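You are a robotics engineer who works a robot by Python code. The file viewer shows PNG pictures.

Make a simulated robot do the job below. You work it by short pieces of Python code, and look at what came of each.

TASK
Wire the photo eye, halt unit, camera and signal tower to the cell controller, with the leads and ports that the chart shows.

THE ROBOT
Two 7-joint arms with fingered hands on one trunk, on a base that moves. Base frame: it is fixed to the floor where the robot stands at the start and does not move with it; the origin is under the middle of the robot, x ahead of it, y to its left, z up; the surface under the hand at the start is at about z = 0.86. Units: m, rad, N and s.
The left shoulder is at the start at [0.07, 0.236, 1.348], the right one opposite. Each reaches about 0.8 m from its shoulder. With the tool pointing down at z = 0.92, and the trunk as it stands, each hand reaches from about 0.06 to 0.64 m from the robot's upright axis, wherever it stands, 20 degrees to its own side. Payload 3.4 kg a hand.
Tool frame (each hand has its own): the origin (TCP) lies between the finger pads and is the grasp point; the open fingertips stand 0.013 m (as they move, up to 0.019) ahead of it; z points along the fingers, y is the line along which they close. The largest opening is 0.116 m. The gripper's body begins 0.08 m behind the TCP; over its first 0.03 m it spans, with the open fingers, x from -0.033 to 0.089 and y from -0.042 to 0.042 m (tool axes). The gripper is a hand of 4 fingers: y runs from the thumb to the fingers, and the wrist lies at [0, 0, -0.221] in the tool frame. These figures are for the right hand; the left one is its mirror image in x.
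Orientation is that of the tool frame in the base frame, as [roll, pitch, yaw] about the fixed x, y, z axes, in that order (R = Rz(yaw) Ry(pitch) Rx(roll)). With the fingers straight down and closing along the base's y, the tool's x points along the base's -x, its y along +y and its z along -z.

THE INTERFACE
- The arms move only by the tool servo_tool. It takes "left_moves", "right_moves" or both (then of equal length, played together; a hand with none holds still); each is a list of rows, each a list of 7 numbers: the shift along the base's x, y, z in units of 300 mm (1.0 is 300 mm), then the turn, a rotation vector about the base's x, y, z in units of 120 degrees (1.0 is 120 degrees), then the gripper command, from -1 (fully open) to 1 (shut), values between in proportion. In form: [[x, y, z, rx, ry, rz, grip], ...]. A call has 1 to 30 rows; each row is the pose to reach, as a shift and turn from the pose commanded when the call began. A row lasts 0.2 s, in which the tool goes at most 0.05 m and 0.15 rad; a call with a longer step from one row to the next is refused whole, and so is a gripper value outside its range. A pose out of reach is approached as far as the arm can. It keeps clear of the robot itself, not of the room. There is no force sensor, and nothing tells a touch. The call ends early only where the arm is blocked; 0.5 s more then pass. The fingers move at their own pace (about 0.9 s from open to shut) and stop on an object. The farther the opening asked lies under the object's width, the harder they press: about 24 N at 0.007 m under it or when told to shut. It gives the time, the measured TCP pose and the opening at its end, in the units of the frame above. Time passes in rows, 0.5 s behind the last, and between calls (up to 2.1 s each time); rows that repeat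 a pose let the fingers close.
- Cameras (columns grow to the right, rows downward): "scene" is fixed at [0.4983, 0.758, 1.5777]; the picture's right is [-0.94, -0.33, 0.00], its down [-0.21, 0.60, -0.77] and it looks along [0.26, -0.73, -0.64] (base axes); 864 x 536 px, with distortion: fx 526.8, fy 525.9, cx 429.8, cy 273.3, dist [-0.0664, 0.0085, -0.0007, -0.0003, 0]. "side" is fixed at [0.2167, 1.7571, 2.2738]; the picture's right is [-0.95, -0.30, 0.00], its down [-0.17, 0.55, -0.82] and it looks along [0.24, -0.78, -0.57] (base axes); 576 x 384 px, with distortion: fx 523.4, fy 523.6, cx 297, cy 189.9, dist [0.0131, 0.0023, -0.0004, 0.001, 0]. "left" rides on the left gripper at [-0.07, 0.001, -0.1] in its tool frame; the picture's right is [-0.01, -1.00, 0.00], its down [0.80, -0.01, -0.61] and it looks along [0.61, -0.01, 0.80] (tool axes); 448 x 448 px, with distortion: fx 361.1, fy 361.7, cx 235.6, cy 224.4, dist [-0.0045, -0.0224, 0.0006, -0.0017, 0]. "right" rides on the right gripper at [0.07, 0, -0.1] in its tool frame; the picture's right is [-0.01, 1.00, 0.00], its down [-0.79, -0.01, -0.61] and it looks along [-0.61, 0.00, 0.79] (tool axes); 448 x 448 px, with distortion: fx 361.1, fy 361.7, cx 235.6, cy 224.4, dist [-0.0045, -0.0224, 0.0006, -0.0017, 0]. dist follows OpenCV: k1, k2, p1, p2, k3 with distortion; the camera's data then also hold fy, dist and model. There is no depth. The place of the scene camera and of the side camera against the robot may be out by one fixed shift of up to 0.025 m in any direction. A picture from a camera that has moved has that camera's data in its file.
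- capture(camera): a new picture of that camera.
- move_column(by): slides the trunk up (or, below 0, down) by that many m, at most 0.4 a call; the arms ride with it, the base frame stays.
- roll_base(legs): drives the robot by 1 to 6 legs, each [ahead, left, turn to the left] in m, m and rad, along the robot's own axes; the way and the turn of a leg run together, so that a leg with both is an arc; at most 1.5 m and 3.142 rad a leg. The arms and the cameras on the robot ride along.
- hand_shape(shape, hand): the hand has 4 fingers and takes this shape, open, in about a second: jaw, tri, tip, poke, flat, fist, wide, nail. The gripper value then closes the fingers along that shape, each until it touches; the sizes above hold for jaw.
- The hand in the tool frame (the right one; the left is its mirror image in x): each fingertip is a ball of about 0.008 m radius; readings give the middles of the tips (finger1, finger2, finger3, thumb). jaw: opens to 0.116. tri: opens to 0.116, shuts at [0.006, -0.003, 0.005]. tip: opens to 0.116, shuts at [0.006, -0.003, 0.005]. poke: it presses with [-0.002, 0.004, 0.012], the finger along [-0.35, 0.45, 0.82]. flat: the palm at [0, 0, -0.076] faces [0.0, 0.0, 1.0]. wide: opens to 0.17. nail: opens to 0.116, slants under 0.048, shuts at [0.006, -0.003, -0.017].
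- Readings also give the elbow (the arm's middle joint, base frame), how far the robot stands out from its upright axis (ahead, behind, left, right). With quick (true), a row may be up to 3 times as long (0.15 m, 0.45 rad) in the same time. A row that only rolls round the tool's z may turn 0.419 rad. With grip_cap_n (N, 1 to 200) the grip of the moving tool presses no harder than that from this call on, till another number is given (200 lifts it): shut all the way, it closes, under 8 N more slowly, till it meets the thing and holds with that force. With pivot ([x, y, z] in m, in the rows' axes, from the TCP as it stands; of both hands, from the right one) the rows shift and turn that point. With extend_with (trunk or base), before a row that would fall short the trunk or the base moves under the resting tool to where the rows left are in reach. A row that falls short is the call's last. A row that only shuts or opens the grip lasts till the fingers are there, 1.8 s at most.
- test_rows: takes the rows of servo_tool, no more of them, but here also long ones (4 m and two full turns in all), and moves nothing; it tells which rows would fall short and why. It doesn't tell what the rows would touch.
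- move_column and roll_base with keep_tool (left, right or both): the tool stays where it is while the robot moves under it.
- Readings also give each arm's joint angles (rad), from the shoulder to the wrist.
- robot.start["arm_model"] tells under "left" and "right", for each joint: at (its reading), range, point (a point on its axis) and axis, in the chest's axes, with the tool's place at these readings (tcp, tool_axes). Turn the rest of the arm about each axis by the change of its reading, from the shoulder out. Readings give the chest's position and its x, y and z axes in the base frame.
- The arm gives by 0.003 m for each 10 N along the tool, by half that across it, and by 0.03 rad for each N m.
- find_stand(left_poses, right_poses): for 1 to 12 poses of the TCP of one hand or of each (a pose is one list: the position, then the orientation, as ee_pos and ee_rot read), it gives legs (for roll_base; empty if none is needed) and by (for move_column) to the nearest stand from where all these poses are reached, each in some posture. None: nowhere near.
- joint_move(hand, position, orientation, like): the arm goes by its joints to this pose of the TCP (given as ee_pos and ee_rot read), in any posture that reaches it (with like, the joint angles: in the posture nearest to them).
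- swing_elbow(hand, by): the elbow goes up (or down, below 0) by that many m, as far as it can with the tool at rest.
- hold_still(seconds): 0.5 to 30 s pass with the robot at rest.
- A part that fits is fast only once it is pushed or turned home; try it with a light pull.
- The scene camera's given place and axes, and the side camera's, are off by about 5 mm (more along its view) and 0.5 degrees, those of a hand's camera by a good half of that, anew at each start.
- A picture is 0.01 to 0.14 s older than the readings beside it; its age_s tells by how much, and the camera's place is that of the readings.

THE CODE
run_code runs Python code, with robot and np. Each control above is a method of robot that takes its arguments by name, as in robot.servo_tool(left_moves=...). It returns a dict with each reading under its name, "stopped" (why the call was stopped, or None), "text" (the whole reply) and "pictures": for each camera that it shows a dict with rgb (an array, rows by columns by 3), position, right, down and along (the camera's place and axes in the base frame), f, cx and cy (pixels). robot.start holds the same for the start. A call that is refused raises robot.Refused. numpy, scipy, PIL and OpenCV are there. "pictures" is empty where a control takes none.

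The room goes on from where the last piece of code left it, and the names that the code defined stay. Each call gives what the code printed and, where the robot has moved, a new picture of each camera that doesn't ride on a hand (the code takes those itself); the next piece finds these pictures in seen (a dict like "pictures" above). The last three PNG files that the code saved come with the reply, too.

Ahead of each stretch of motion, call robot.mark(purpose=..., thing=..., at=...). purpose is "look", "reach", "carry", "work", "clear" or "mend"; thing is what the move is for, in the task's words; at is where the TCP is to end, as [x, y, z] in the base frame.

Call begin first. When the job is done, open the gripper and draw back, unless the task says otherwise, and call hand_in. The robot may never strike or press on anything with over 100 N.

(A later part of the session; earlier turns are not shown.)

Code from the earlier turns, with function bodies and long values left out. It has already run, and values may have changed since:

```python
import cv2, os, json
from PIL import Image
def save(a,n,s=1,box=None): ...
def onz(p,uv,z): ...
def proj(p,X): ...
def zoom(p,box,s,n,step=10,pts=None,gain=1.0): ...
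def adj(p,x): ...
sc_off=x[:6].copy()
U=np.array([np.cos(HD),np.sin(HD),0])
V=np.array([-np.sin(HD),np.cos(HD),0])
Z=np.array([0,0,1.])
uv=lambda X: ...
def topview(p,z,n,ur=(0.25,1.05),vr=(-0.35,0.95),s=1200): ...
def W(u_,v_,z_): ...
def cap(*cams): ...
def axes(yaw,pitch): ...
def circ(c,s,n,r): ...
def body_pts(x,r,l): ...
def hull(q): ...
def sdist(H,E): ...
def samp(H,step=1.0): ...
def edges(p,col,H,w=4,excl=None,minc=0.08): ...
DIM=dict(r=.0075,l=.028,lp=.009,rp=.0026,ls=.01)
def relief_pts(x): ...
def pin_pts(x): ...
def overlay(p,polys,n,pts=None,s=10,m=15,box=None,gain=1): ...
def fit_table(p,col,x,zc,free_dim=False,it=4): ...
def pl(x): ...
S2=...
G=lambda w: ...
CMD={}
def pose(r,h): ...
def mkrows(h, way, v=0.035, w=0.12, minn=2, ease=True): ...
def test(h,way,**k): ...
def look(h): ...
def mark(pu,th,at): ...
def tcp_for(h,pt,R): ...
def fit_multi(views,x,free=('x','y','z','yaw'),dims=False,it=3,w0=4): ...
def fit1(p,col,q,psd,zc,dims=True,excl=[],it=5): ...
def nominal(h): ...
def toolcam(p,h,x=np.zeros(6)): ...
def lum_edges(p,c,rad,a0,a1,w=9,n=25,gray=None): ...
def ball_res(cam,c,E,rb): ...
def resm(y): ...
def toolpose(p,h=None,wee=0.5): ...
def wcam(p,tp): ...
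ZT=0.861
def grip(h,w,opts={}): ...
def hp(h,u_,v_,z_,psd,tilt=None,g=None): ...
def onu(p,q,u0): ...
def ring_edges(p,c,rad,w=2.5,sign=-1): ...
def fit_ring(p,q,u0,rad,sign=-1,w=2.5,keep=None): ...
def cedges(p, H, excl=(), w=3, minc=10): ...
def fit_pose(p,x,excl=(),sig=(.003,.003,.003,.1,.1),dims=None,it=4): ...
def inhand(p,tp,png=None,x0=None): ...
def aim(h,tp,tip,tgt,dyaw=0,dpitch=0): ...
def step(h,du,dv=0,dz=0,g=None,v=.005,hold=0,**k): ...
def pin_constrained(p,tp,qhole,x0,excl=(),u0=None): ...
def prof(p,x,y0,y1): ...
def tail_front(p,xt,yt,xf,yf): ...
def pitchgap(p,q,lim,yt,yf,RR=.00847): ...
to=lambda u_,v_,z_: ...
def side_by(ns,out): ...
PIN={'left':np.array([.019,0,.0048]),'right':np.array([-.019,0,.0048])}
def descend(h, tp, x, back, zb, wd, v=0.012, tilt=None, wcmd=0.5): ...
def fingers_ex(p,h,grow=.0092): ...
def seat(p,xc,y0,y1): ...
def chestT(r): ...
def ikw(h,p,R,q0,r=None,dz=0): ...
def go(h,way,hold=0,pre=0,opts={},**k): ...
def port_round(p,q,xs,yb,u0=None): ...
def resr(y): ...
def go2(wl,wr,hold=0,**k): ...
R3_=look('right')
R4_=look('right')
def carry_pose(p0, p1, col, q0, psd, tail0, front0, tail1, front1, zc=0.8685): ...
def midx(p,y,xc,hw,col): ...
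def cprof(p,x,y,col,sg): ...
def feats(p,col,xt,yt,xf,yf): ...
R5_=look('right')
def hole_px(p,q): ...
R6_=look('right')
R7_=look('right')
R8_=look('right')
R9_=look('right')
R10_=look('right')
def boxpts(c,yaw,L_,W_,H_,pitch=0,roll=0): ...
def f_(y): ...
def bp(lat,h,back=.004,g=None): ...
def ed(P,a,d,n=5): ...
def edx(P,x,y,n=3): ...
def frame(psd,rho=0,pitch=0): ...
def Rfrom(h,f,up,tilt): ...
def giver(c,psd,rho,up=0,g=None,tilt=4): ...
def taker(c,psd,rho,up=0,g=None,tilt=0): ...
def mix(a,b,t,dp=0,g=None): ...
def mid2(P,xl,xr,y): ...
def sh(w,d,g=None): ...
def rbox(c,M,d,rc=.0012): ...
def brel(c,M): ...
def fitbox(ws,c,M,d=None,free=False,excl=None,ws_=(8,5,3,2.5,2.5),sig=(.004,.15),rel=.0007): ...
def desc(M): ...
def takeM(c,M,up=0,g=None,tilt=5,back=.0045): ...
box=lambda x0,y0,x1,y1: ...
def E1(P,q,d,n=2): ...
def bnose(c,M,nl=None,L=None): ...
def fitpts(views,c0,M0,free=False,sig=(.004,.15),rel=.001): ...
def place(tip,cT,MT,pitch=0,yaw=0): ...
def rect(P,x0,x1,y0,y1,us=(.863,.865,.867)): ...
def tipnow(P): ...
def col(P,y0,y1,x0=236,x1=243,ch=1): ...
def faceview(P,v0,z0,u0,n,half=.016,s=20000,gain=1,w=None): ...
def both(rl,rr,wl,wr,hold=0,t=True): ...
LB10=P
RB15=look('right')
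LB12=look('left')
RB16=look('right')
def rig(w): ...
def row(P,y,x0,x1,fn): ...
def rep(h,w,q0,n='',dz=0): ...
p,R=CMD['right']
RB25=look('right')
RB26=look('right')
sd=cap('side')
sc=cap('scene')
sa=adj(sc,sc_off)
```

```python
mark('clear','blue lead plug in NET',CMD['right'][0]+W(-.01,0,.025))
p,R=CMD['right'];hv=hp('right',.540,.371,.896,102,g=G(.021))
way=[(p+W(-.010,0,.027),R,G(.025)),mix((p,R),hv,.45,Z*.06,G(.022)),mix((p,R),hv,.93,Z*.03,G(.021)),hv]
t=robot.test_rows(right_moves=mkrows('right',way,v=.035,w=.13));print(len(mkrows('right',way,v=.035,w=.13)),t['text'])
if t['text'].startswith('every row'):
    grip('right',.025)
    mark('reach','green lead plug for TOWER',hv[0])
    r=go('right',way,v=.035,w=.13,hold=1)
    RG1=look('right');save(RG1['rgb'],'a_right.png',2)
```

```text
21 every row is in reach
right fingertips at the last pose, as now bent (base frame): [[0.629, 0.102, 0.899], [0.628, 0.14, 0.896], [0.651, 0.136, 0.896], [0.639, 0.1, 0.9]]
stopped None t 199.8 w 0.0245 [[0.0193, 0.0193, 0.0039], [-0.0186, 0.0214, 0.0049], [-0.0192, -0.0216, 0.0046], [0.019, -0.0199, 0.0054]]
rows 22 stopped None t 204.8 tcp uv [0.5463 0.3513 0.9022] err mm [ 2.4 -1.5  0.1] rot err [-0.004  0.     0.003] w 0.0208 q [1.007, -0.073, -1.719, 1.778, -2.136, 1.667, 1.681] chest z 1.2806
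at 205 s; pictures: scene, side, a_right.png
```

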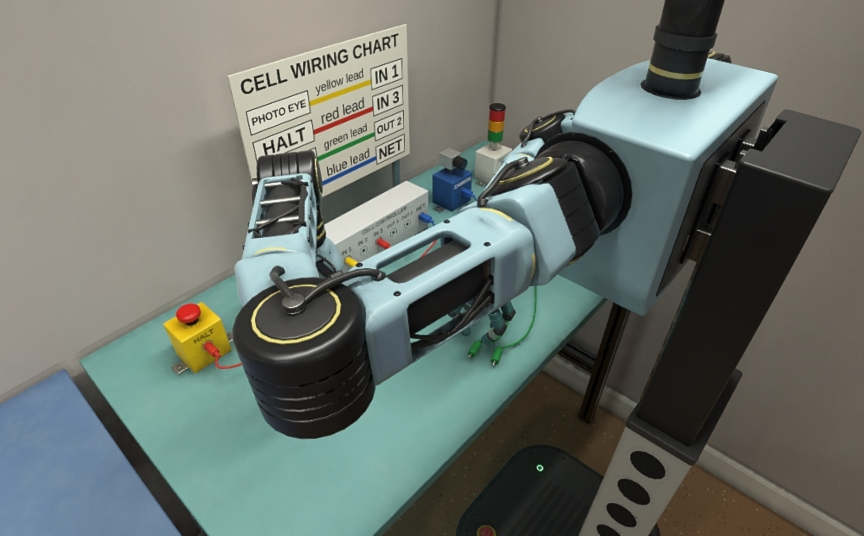

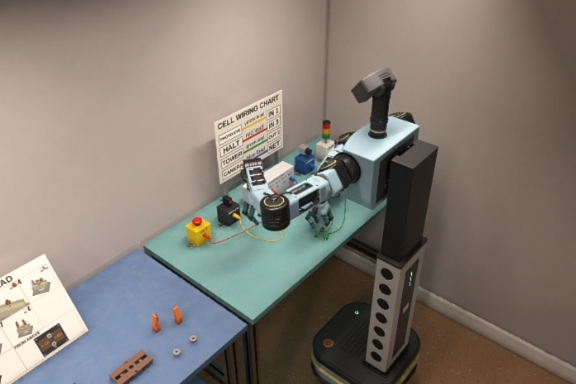

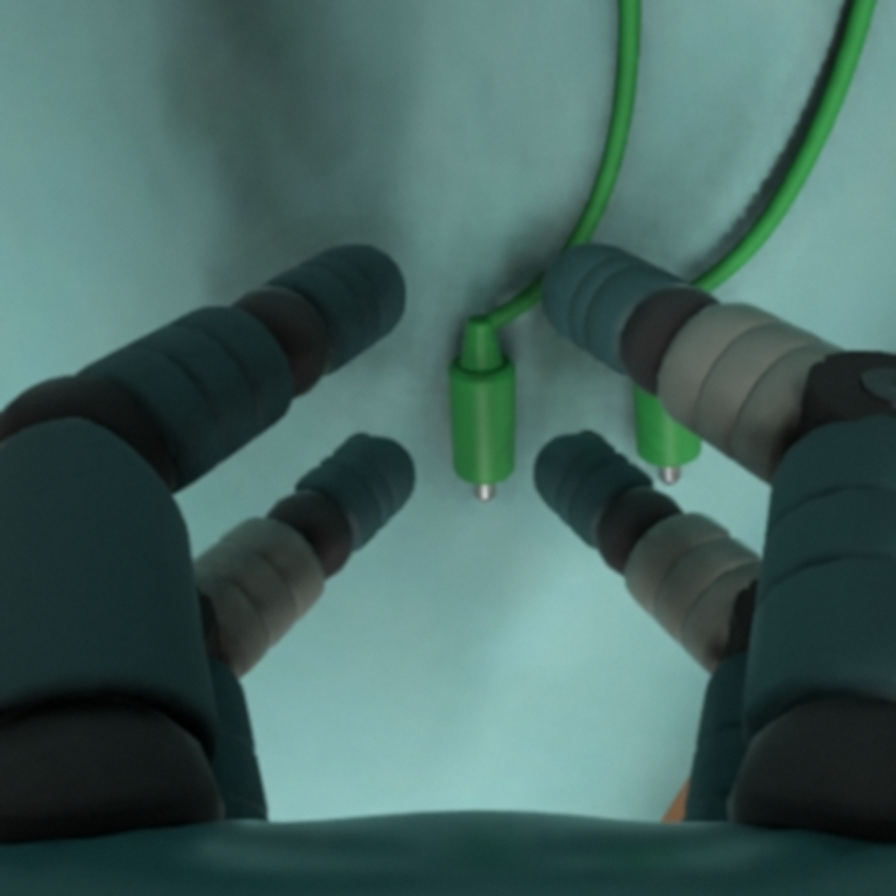

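```python
tp=toolpose(RG1);w=wcam(RG1,tp)
x,r_,l_,E,e=fit1(w,'g',(241.5,212),103,.8685);print(pl(x),r_,l_,e,DIM)
f,s,n=axes(x[3],0)
for q in((250,158),(265,149),(288,122),(302,98),(312,55)):
    X=onz(w,q,.864)-x[:3];print(q,round(X@f*1e3),round(X@s*1e3))
overlay(w,[hull(proj(w,body_pts(x,r_,l_))),hull(proj(w,pin_pts(x))),hull(proj(w,relief_pts(x)))],'a1.png',E,s=7,box=[205,145,285,260],gain=1.3)
```

```text
[  0.5392   0.3723   0.8685 103.2744   0.    ] 0.006934133257981339 0.025747175966075998 0.22159016874764279 {'r': 0.0073, 'l': 0.0263, 'lp': 0.009, 'rp': 0.0025, 'ls': 0.01}
(250, 158) -23 4
(265, 149) -26 11
(288, 122) -38 20
(302, 98) -47 25
(312, 55) -62 27
at 205 s; pictures: a1.png
```

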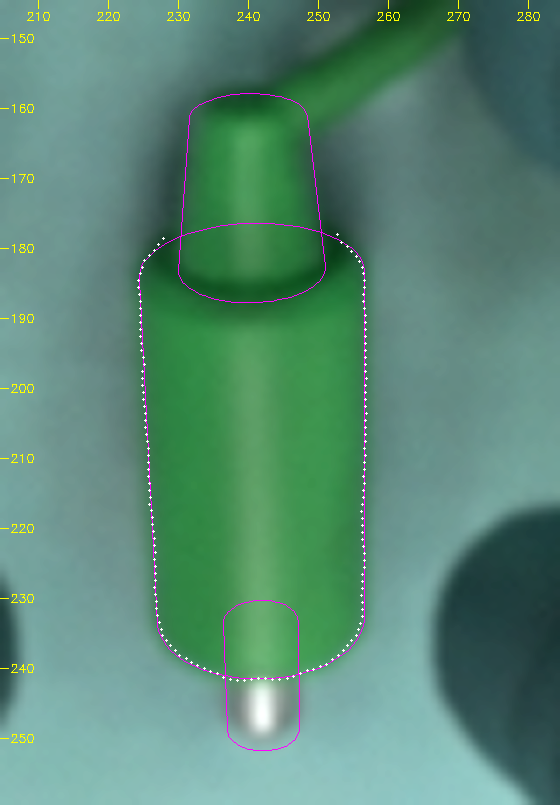

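```python
print(uv(CMD['right'][0]-tp[0]))
r=descend('right',tp,x,.0058,.8684,.021,wcmd=1)
P=look('right');tq=toolpose(P);pin=tq[0]+tq[1]@PIN['right'];print('pinch',uv(pin),'rel fwd,left',((pin-x[:3])@f*1e3).round(1),((pin-x[:3])@s*1e3).round(1));RG2=P
zoom(P,(170,110,310,300),5,'a1.png',gain=1.3)
```

```text
[-0.0017  0.0016  0.    ]
rows 4 stopped None t 205.8 tcp uv [0.544  0.3499 0.8751] err mm [ 0.9 -0.3  0.5] rot err [-0.004  0.002 -0.001] w 0.0212 q [0.979, -0.066, -1.772, 1.733, -2.175, 1.606, 1.649] chest z 1.2807
pinch [0.5393 0.3679 0.8688] rel fwd,left -4.4 0.9
at 206 s; pictures: scene, side, a1.png
```

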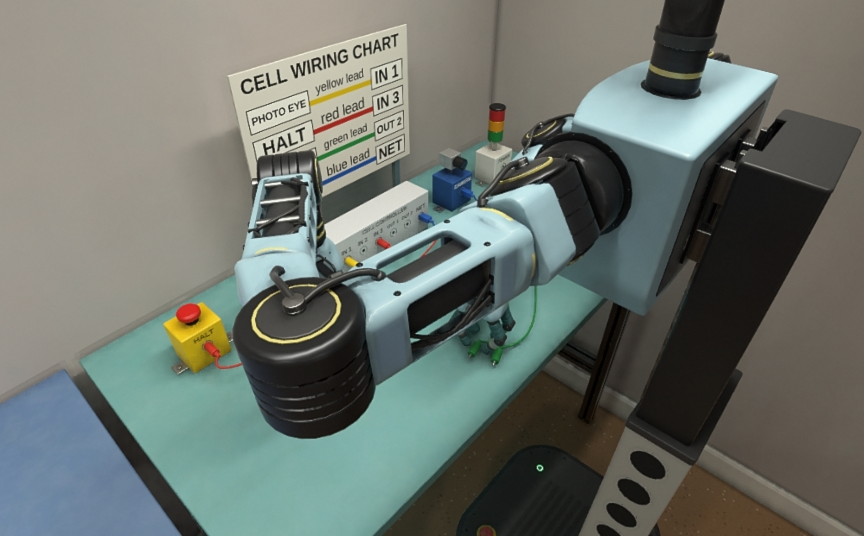

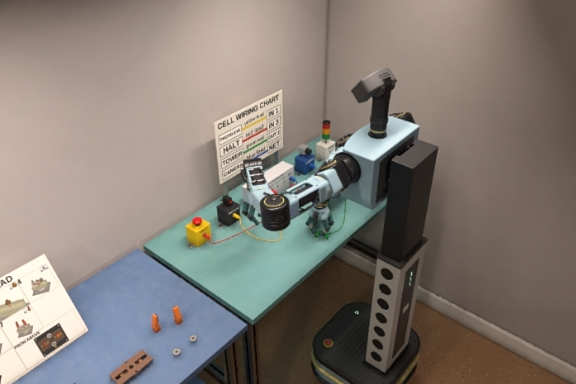

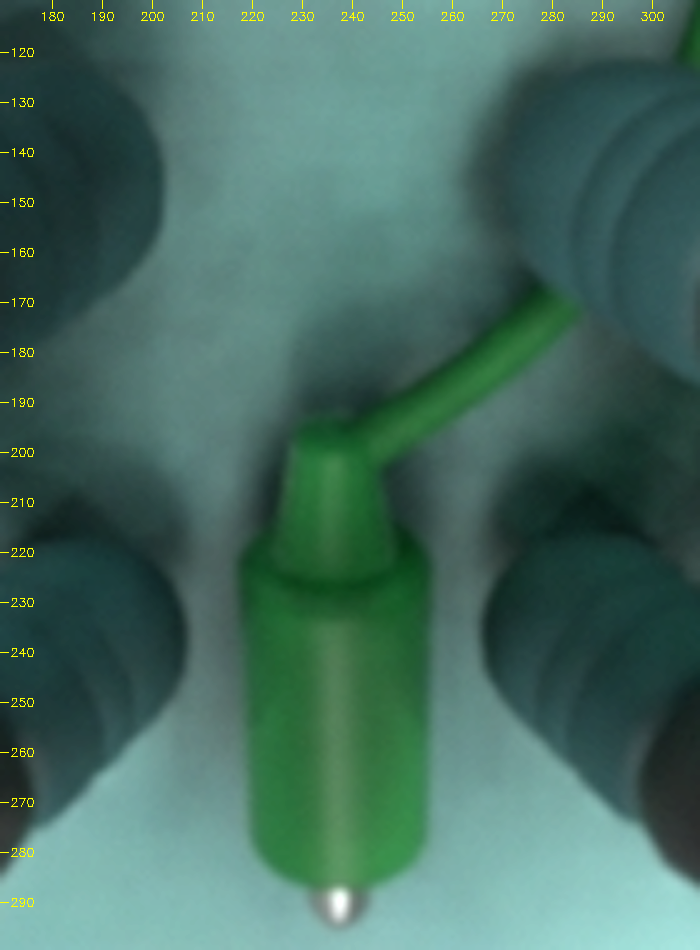

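```python
p,R=CMD['right']
r=go('right',[(p+f*.0002-Z*.0016,R,1.0)],v=.001,hold=3);print(np.array(r['right_fingertips']).round(4).tolist())
RG3=look('right');tq=toolpose(RG3);print('pinch',uv(tq[0]+tq[1]@PIN['right']))
zoom(RG3,(170,110,310,300),5,'t1.png',gain=1.3);zoom(R3_,(170,110,310,300),5,'t2.png',gain=1.3);side_by(['t1.png','t2.png'],'a1.png')
```

```text
rows 5 stopped None t 212.3 tcp uv [0.5452 0.3497 0.8739] err mm [ 2.1 -0.7  0.9] rot err [-0.    -0.002 -0.003] w 0.0113 q [0.976, -0.063, -1.773, 1.735, -2.178, 1.599, 1.649] chest z 1.2807
[[0.0188, 0.0052, 0.0001], [-0.0192, 0.012, 0.0029], [-0.0186, -0.0121, 0.0037], [0.0185, -0.0051, 0.0002]]
pinch [0.5394 0.3676 0.8671]
at 212 s; pictures: scene, side, a1.png
```

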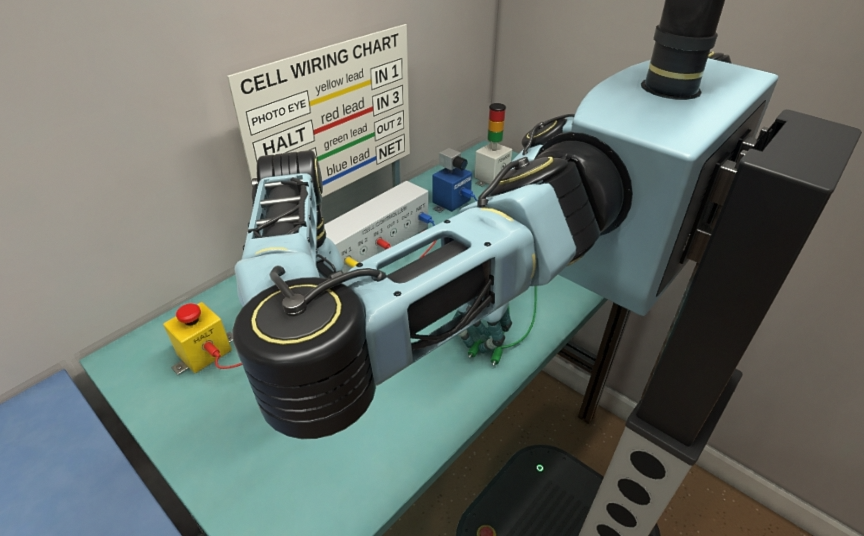

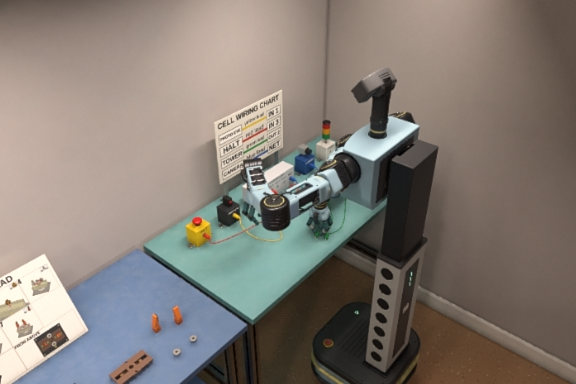

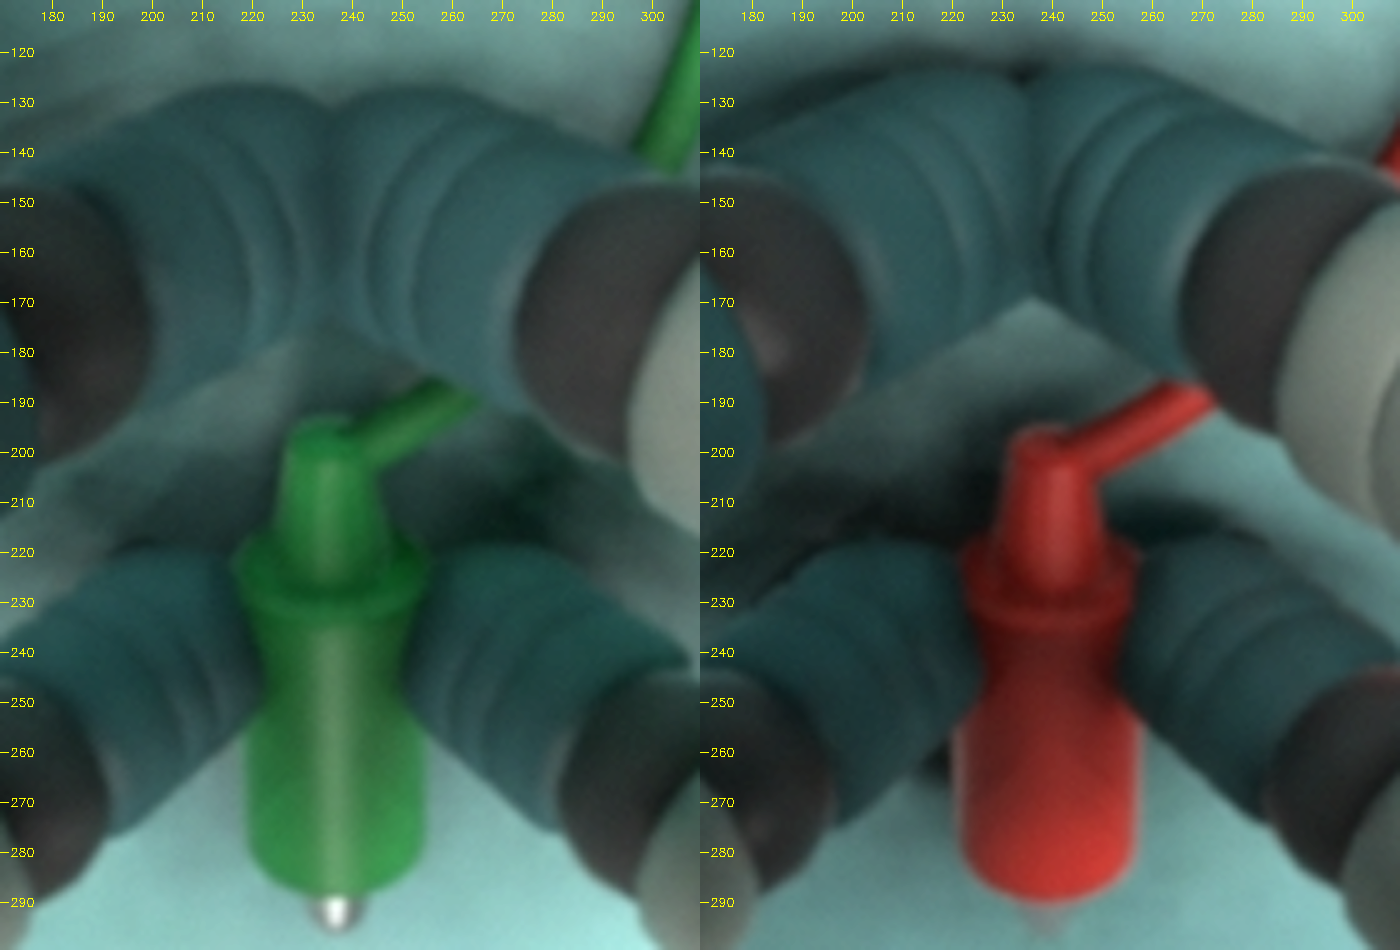

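```python
def hpr(h,u_,v_,z_,psd,rho,tilt=-4,g=None):
    f_,s_,n_=frame(psd,rho);R=Rfrom(h,f_,n_,tilt);return (W(u_,v_,z_)-R@PIN[h],R,g)
q0=[.97,.93,-1.09,1.16,-1.87,1.49,1.74]
for rho in(-30,-25,-20,0,20,25,30):
    rep('right',hpr('right',.854,-.157,.9045,0,rho),q0,str(rho))
# the box on the front of the hand, from the earlier side views of the left hand
save(RB15['rgb'],'t1.png',2);save(RB16['rgb'],'t2.png',2)
for P,Lp,nm in((RB15,LB10,'t1.png'),(RB16,LB12,'t2.png')):
    w=wcam(P,toolpose(P));t_,R_=toolpose(Lp);im=np.array(Image.open(nm))
    for zz in(-.12,-.15,-.18):
        for yy in(-.02,0,.02):
            for xx in(.04,.055):
                q=proj(w,t_+R_@[xx,yy,zz])*2;cv2.circle(im,(int(q[0]),int(q[1])),3,(255,0,255) if xx>.05 else (255,255,0),-1)
    Image.fromarray(im).save(nm)
side_by(['t1.png','t2.png'],'a1.png')
```

```text
-30 right [ 1.06  0.69 -0.87  0.36 -1.59  1.61  1.1 ] 0.0002 0.005 elbow [ 0.5916 -0.1323  1.187 ]
-25 right [ 0.99  0.78 -0.9   0.62 -1.59  1.56  1.26] 0.0001 0.001 elbow [ 0.5713 -0.1528  1.181 ]
-20 right [ 0.97  0.83 -0.94  0.77 -1.62  1.53  1.37] 0.0 0.001 elbow [ 0.5611 -0.1631  1.1813]
0 right [ 0.98  0.9  -1.09  1.11 -1.88  1.48  1.72] 0.0 0.0 elbow [ 0.5516 -0.1748  1.1874]
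20 right [ 1.02  0.84 -1.23  1.23 -2.18  1.58  1.98] 0.0 0.0 elbow [ 0.5647 -0.1612  1.184 ]
25 right [ 1.03  0.81 -1.27  1.24 -2.25  1.61  2.03] 0.0 0.0 elbow [ 0.5697 -0.1549  1.1818]
30 right [ 1.04  0.77 -1.3   1.24 -2.32  1.65  2.08] 0.0 0.0 elbow [ 0.5751 -0.1476  1.1792]
at 212 s; pictures: a1.png
```

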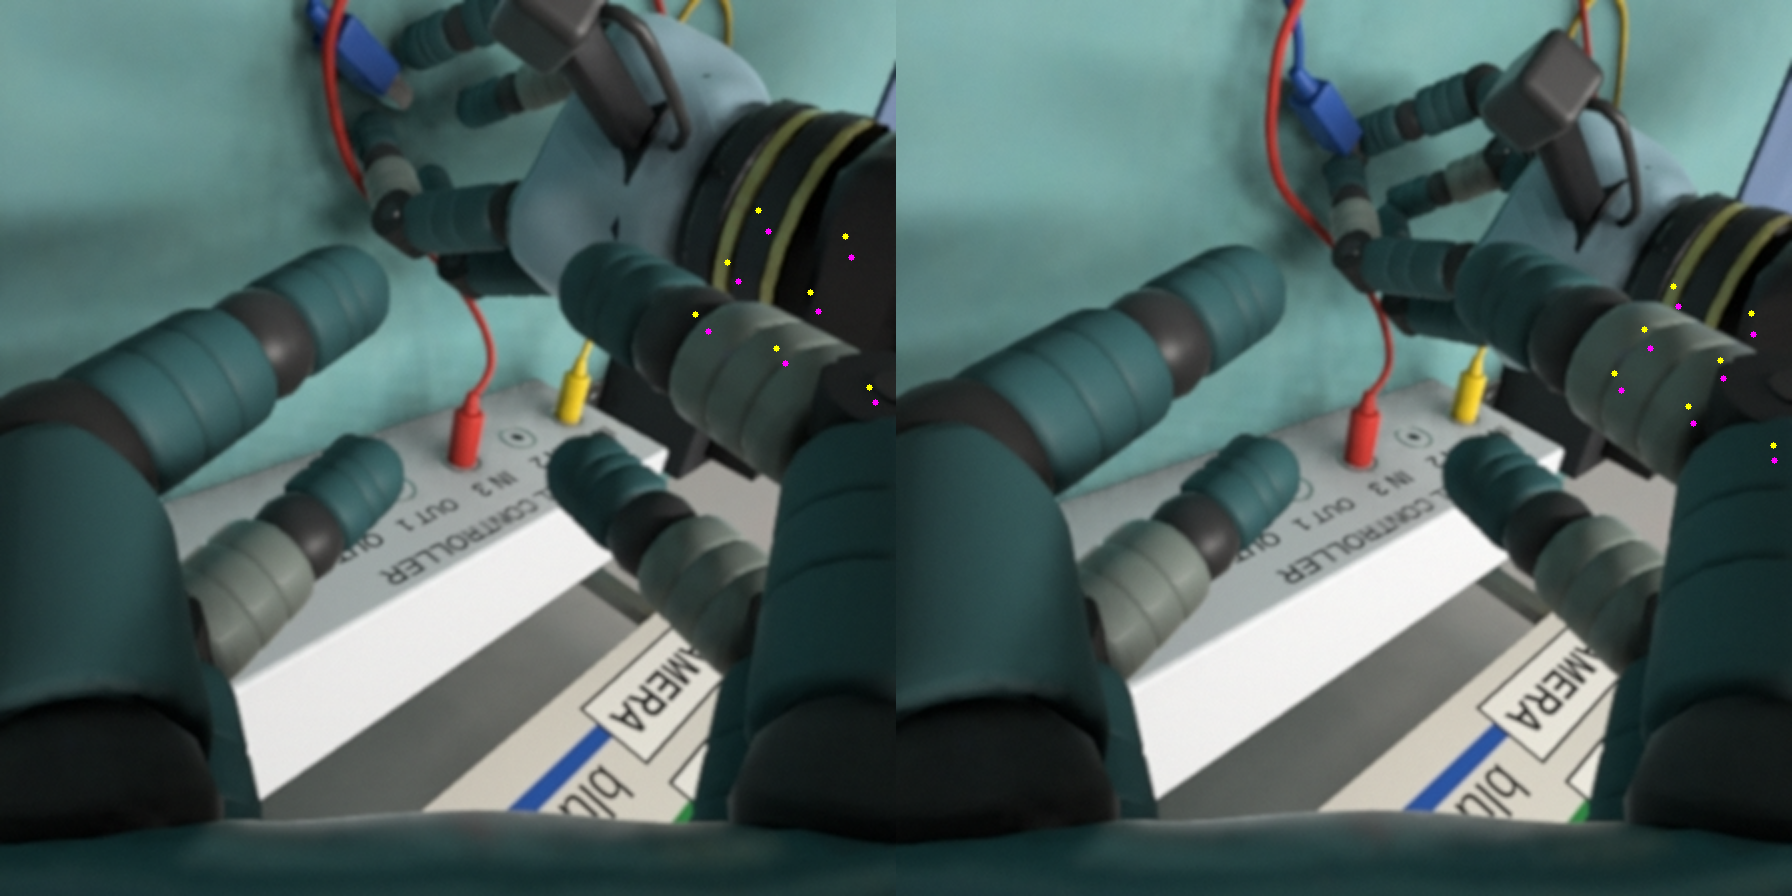

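```python
p,R=CMD['right']
end=hpr('right',.813,-.157,.9048,0,27)
way=[(p+Z*.022,R,None),hpr('right',.625,.29,.945,75,3),hpr('right',.71,.08,.955,30,14),hpr('right',.775,-.125,.922,3,25),end]
t=test('right',way,v=.035,w=.13)
if t['text'].startswith('every row'):
    mark('carry','green lead plug to TOWER',end[0])
    r=go('right',way,v=.035,w=.13,hold=1)
    RG4=look('right');save(RG4['rgb'],'a_right.png',2);zoom(RG4,(175,180,305,370),5,'a1.png',gain=1.3)
```

```text
22 every row is in reach
right fingertips at the last pose, as now bent (base frame): [[0.662, -0.433, 0.909], [0.698, -0.444, 0.901], [0.69, -0.463, 0.911], [0.658, -0.441, 0.912]]
rows 23 stopped None t 219.5 tcp uv [ 0.7939 -0.1567  0.9097] err mm [-0.5 -2.5 -0.5] rot err [ 0.003 -0.    -0.004] w 0.0112 q [1.093, 0.963, -1.449, 1.497, -2.176, 1.6, 2.199] chest z 1.2811
at 220 s; pictures: scene, side, a_right.png, a1.png
```

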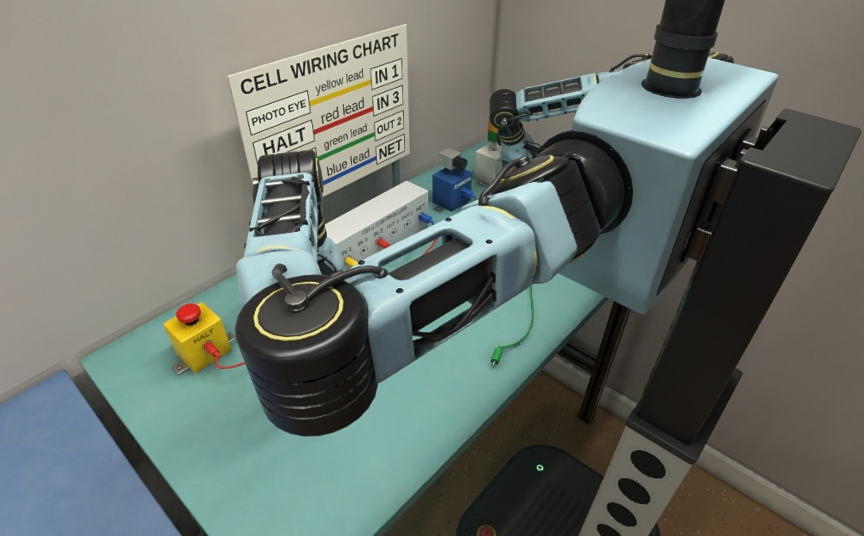

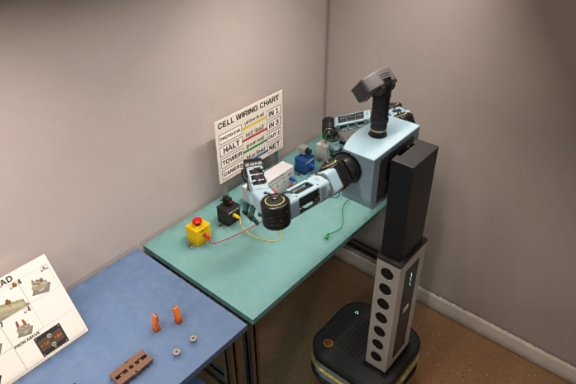

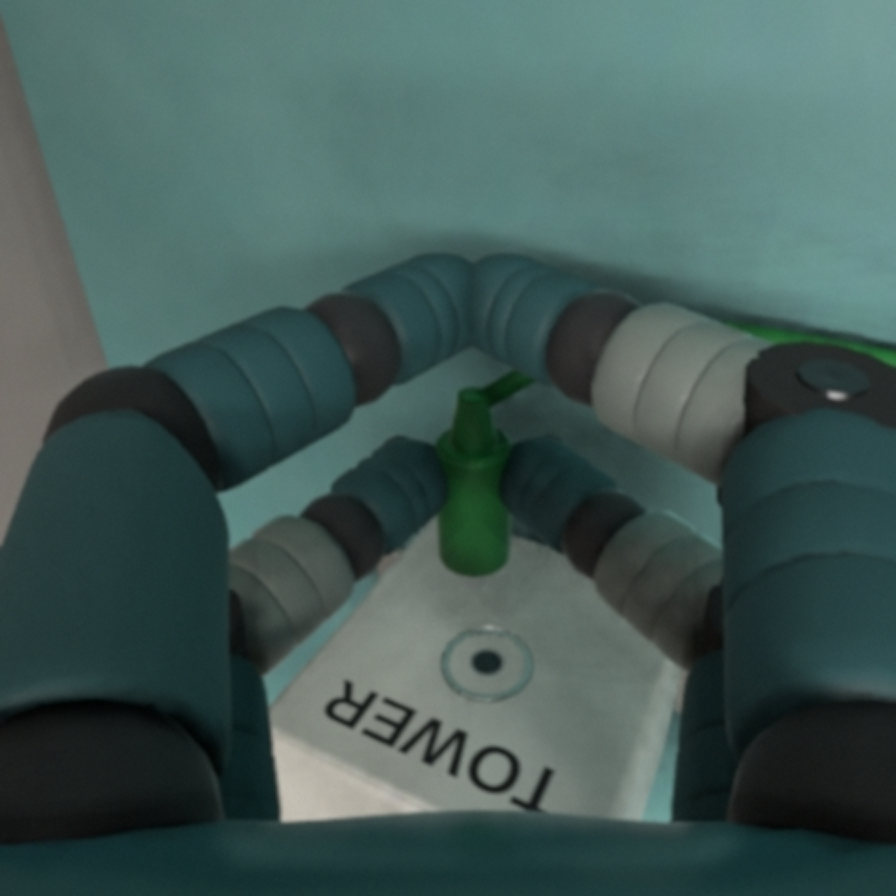

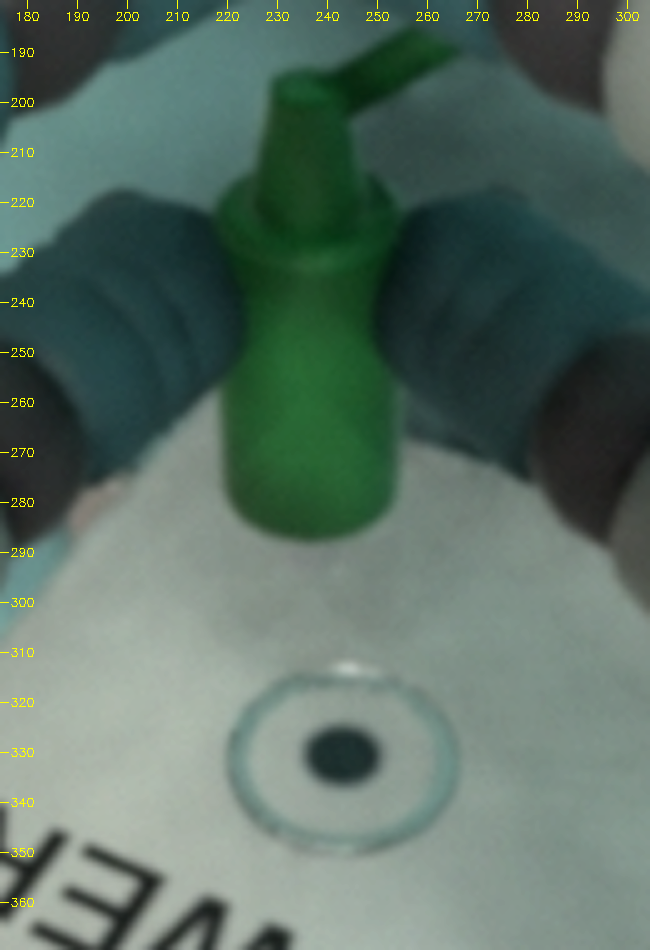

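```python
t0,f0=feats(RG3,'g',236,193,236,289);t1,f1=feats(RG4,'g',236,193,237,288)
tip,fd=carry_pose(RG3,RG4,'g',None,103,t0,f0,t1,f1)
tp=toolpose(RG4);w=wcam(RG4,tp)
print([uv(onz(w,ed(RG4,q,(0,1),3),ZT)) for q in((260,268),(268,271),(276,274))])
for u0 in(.863,.865,.867):c_=port_round(RG4,(243,330.7),None,None,u0)
print('cmd-tp',uv(CMD['right'][0]-tp[0]))
zoom(RG4,(240,245,345,330),8,'a1.png',gain=1.5)
```

```text
tail 235.6 194.2 front 236.7 288.65 width 34.6
tail 235.95 194.4 front 236.6 287.05 width 32.8
len 0.0366 slide mm 0.51 tip [ 0.8394 -0.1598  0.903 ] yaw -1.38 pitch -1.96
[array([ 0.8624, -0.1668,  0.861 ]), array([ 0.8622, -0.162 ,  0.861 ]), array([ 0.863 , -0.1573,  0.861 ])]
port [ 0.863  -0.1567  0.9034] 0.00331
port [ 0.865  -0.1574  0.9019] 0.00336
port [ 0.867  -0.1582  0.9003] 0.00341
cmd-tp [0.0002 0.0022 0.0018]
at 220 s; pictures: a1.png
```

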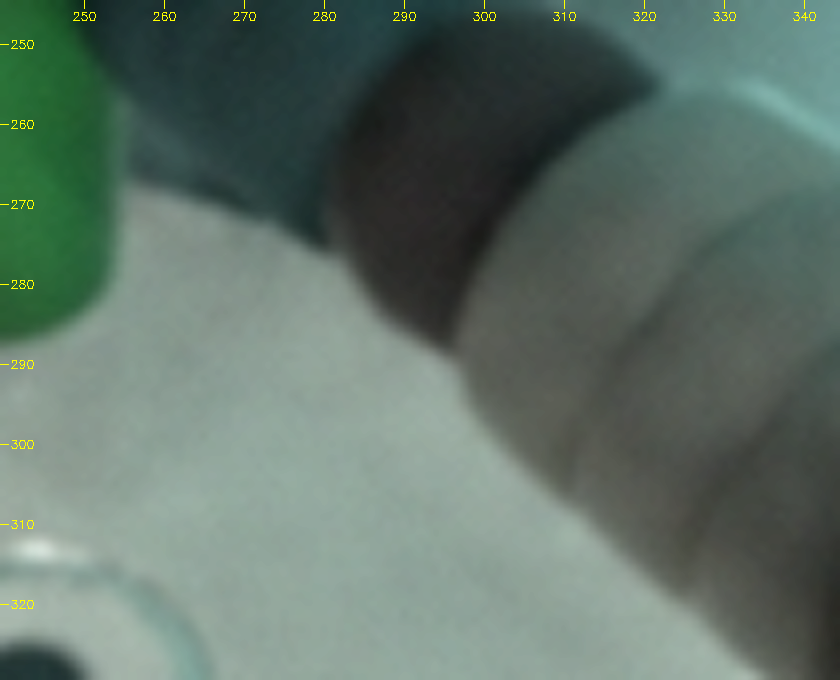

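```python
tip,fd=carry_pose(RG3,RG4,'g',None,103,t0,f0,t1,f1+[0,.7])
yw=np.degrees(np.arctan2(fd@V,fd@U));pt=np.degrees(np.arcsin(fd[2]))
wv=aim('right',tp,tip,W(.8585,-.1562,.9044),-yw,-pt)
mark('work','green lead plug into TOWER',wv[0]+U*.013)
r=go('right',[wv],v=.006,hold=1)
RG5=look('right');t1,f1=feats(RG5,'g',236,193,237,288);tip,fd=carry_pose(RG3,RG5,'g',None,103,t0,f0,t1,f1+[0,.7])
zoom(RG5,(200,250,280,335),9,'a1.png',gain=1.5)
sc=cap('scene');zoom(sc,(440,70,560,210),7,'a2.png')
```

```text
len 0.0366 slide mm 0.27 tip [ 0.8395 -0.1595  0.9035] yaw -1.02 pitch -1.24
rows 5 stopped None t 220.7 tcp uv [ 0.8137 -0.1524  0.9104] err mm [ 0.4 -0.6  0.3] rot err [-0.     0.002 -0.002] w 0.0112 q [1.105, 0.918, -1.447, 1.435, -2.197, 1.58, 2.169] chest z 1.2811
tail 236.0 194.4 front 236.7 287.15 width 32.6
len 0.0366 slide mm 0.23 tip [ 0.859  -0.155   0.9058] yaw 0.22 pitch 0.13
at 221 s; pictures: scene, side, a1.png, a2.png
```

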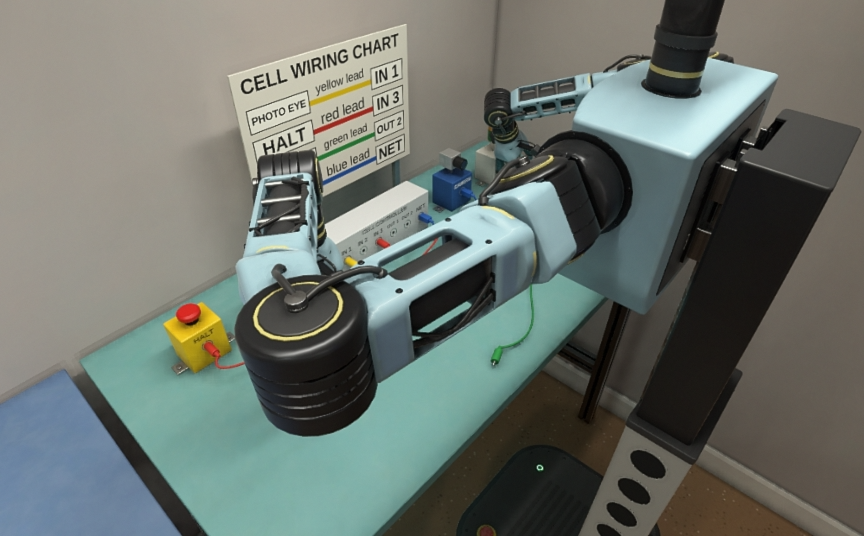

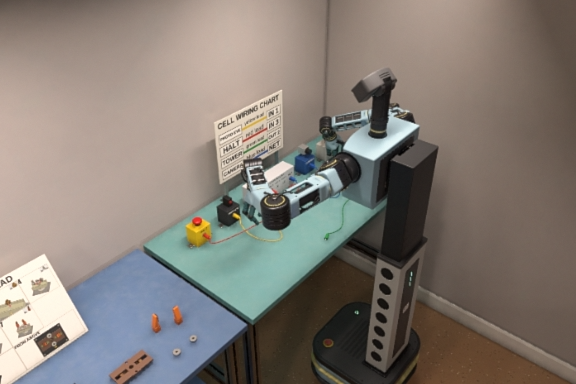

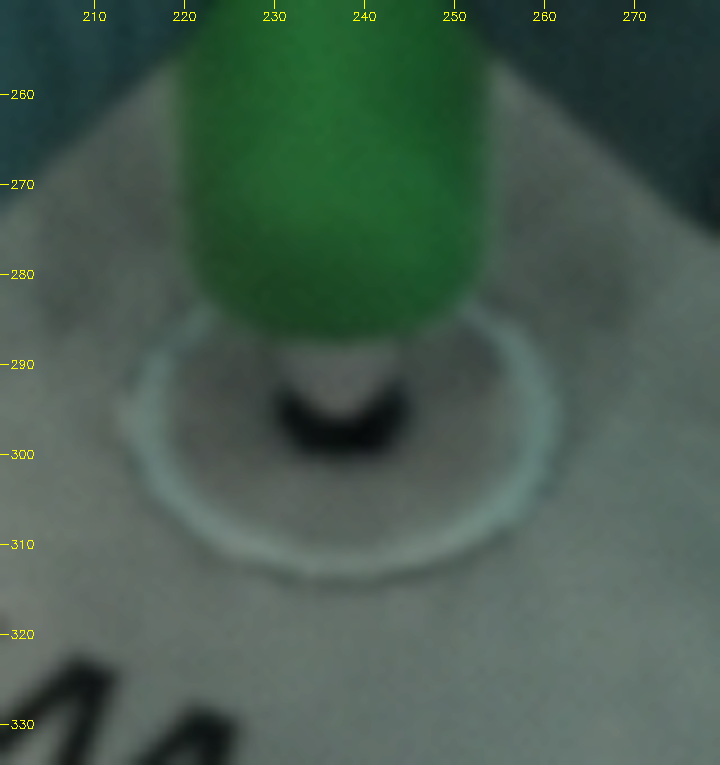

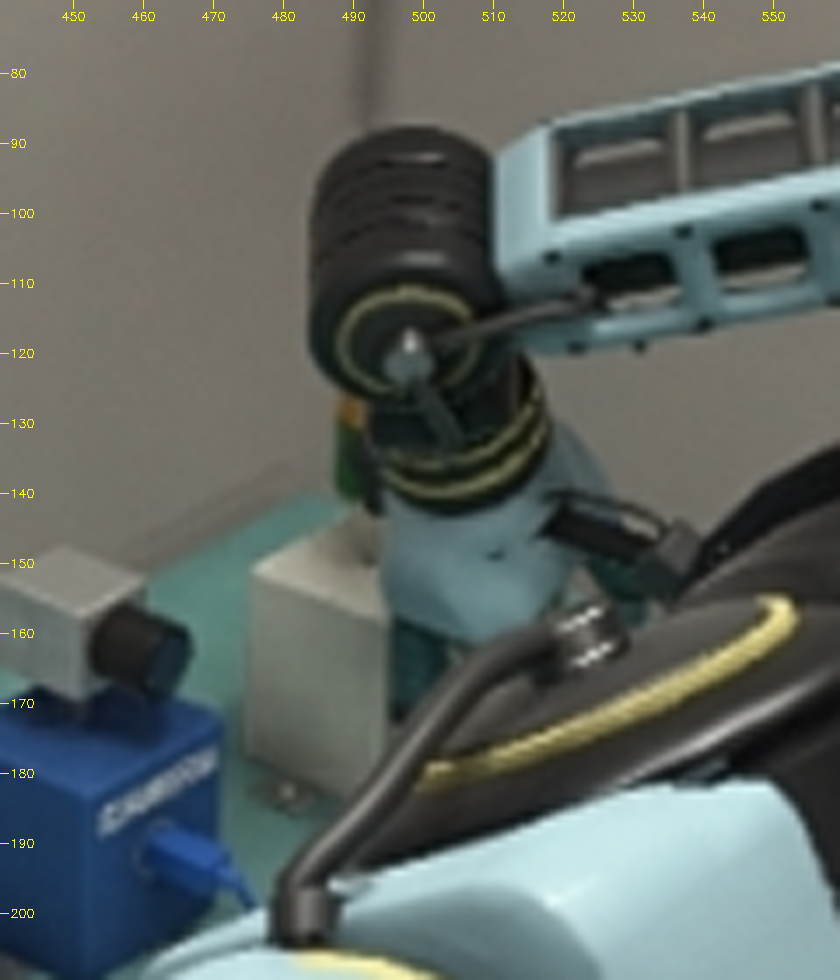

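```python
tp=toolpose(RG5);w=wcam(RG5,tp)
for u0 in(.8625,.864,.8655):print(u0,uv(onu(w,(237.6,294.8),u0)))
print('tip px',proj(w,tip))
zoom(R5_,(200,250,280,335),6,'t1.png',gain=1.5);zoom(R6_,(200,250,280,335),6,'t2.png',gain=1.5);zoom(R7_,(200,250,280,335),6,'t3.png',gain=1.5);side_by(['t1.png','t2.png','t3.png'],'a1.png')
for P in(R4_,R5_,R6_,R7_,R8_,R9_,R10_):
    t_=toolpose(P);print(P['id'],uv(t_[0]+t_[1]@PIN['right']))
print('now',uv(tp[0]+tp[1]@PIN['right']))
print([uv(onz(w,ed(RG5,q,(0,1),3),ZT)) for q in((335,262),)]);save(RG5['rgb'],'a_right.png',2)
```

```text
0.8625 [ 0.8625 -0.1552  0.9046]
0.864 [ 0.864  -0.1559  0.9033]
0.8655 [ 0.8655 -0.1565  0.902 ]
tip px [236.7937 290.9123]
63 [0.8115 0.294  0.9058]
64 [0.832  0.2945 0.9051]
65 [0.8367 0.2951 0.9055]
66 [0.843  0.2959 0.9064]
67 [0.8438 0.2956 0.9066]
68 [0.843  0.2962 0.9065]
69 [0.8426 0.2955 0.9058]
now [ 0.8323 -0.1554  0.9045]
[array([ 0.8637, -0.124 ,  0.861 ])]
at 221 s; pictures: a1.png, a_right.png
```

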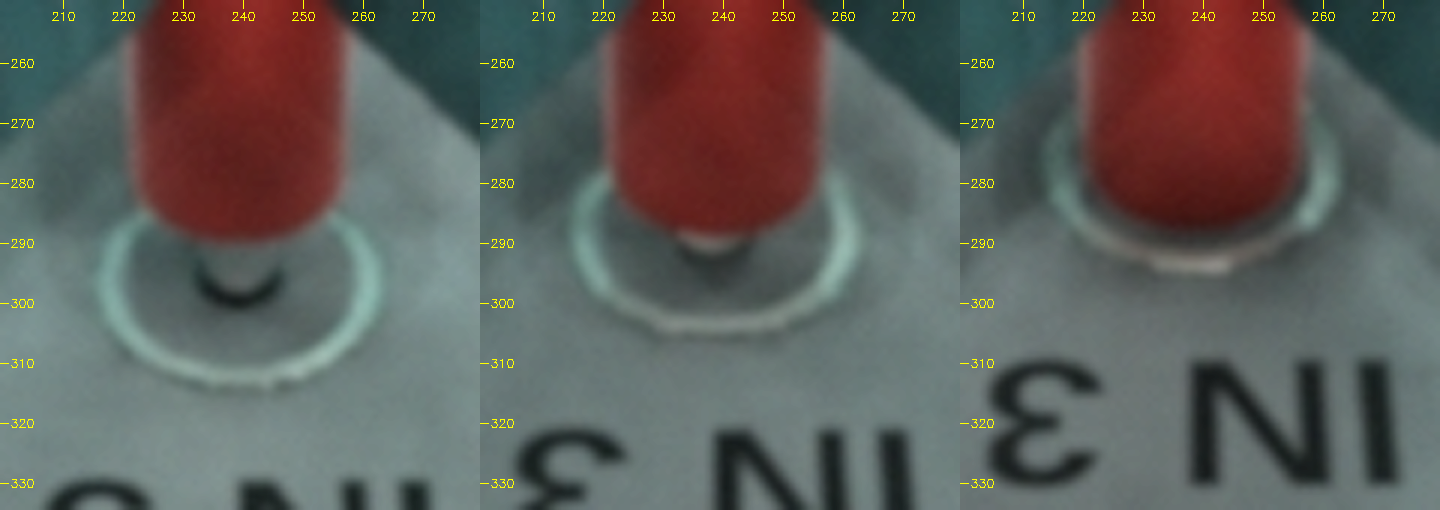

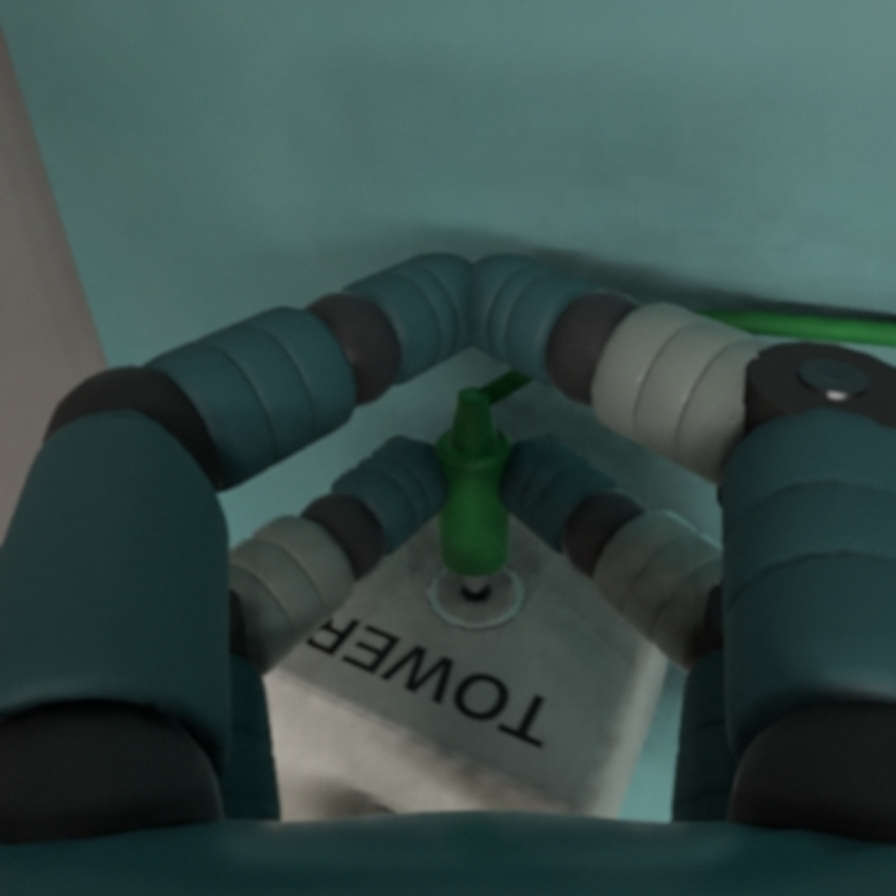

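```python
r=step('right',.0068,.0002,-.0001,v=.002)
RG6=look('right');t_=toolpose(RG6);print(uv(t_[0]+t_[1]@PIN['right']));feats(RG6,'g',236,193,237,287)
zoom(RG6,(200,180,280,335),6,'a1.png',gain=1.7)
```

```text
rows 4 stopped None t 224.2 tcp uv [ 0.818  -0.1538  0.9091] err mm [-2.1 -2.2 -0.9] rot err [ 0.001  0.003 -0.002] w 0.0112 q [1.108, 0.894, -1.445, 1.395, -2.197, 1.578, 2.15] chest z 1.2804
[ 0.8368 -0.1562  0.9041]
tail 236.05 192.5 front 237.05 287.8 width 33.5
at 224 s; pictures: scene, side, a1.png
```

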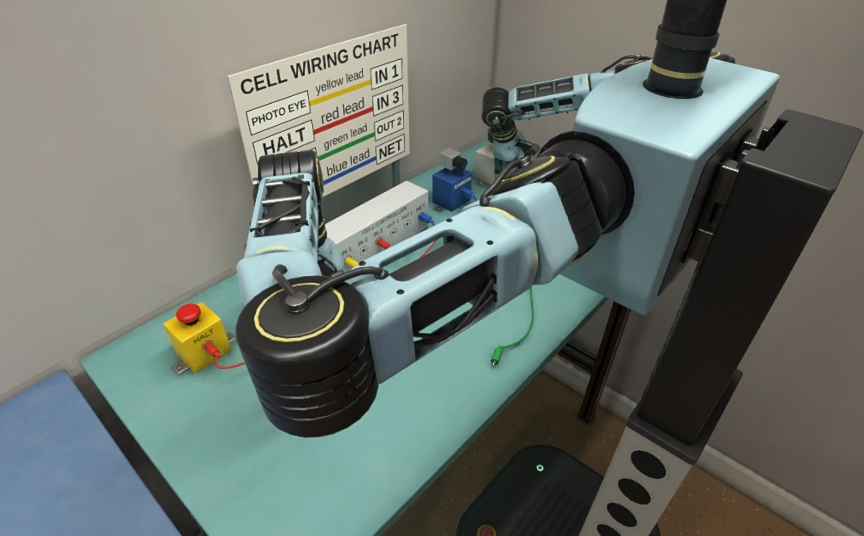

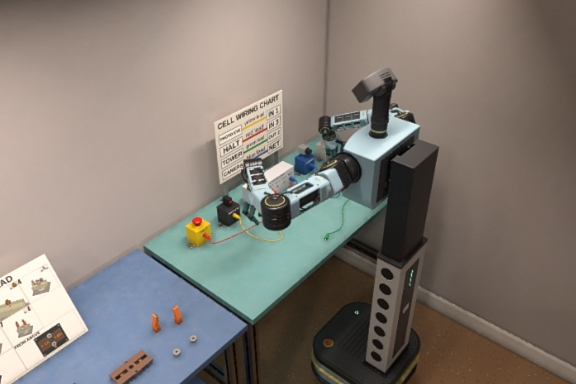

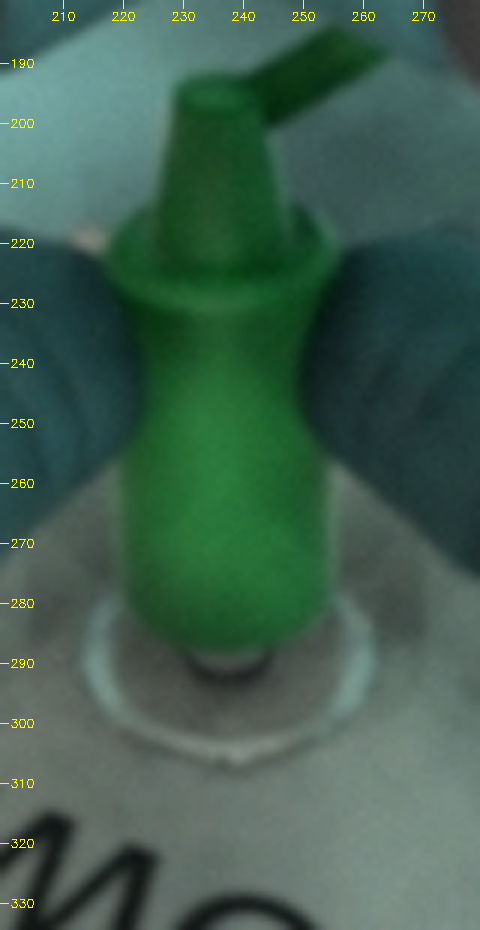

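```python
p,R=CMD['right'];up=frame(0,27)[2]
r=go('right',[(p+U*.003+up*.0007,R,None),(p+U*.0088+up*.0008,R,None)],v=.002,hold=1)
RG7=look('right');t_=toolpose(RG7);print(uv(t_[0]+t_[1]@PIN['right']));feats(RG7,'g',236,191,237,286)
zoom(RG7,(200,180,280,335),6,'a1.png',gain=1.9);seat(RG7,237,280,300)
```

```text
rows 7 stopped None t 227.6 tcp uv [ 0.8237 -0.1524  0.9096] err mm [-5.2 -1.2 -1.1] rot err [ 0.001  0.007 -0.003] w 0.0112 q [1.117, 0.864, -1.443, 1.346, -2.196, 1.578, 2.131] chest z 1.2815
[ 0.8426 -0.1553  0.9048]
tail 236.05 191.9 front 236.95 285.4 width 33.1
133 280:13/43/20 281:12/40/18 282:10/37/16 283:9/34/14 284:9/32/14 285:13/31/16 286:20/33/22 287:28/35/28 288:32/37/31 289:34/40/34 290:38/45/38 291:46/53/45 292:51/58/51 293:50/56/50 294:47/51/47 295:47/51/47 296:49/54/49 297:50/56/51 298:51/57/52 299:51/56/51 300:51/56/52
at 228 s; pictures: scene, side, a1.png
```

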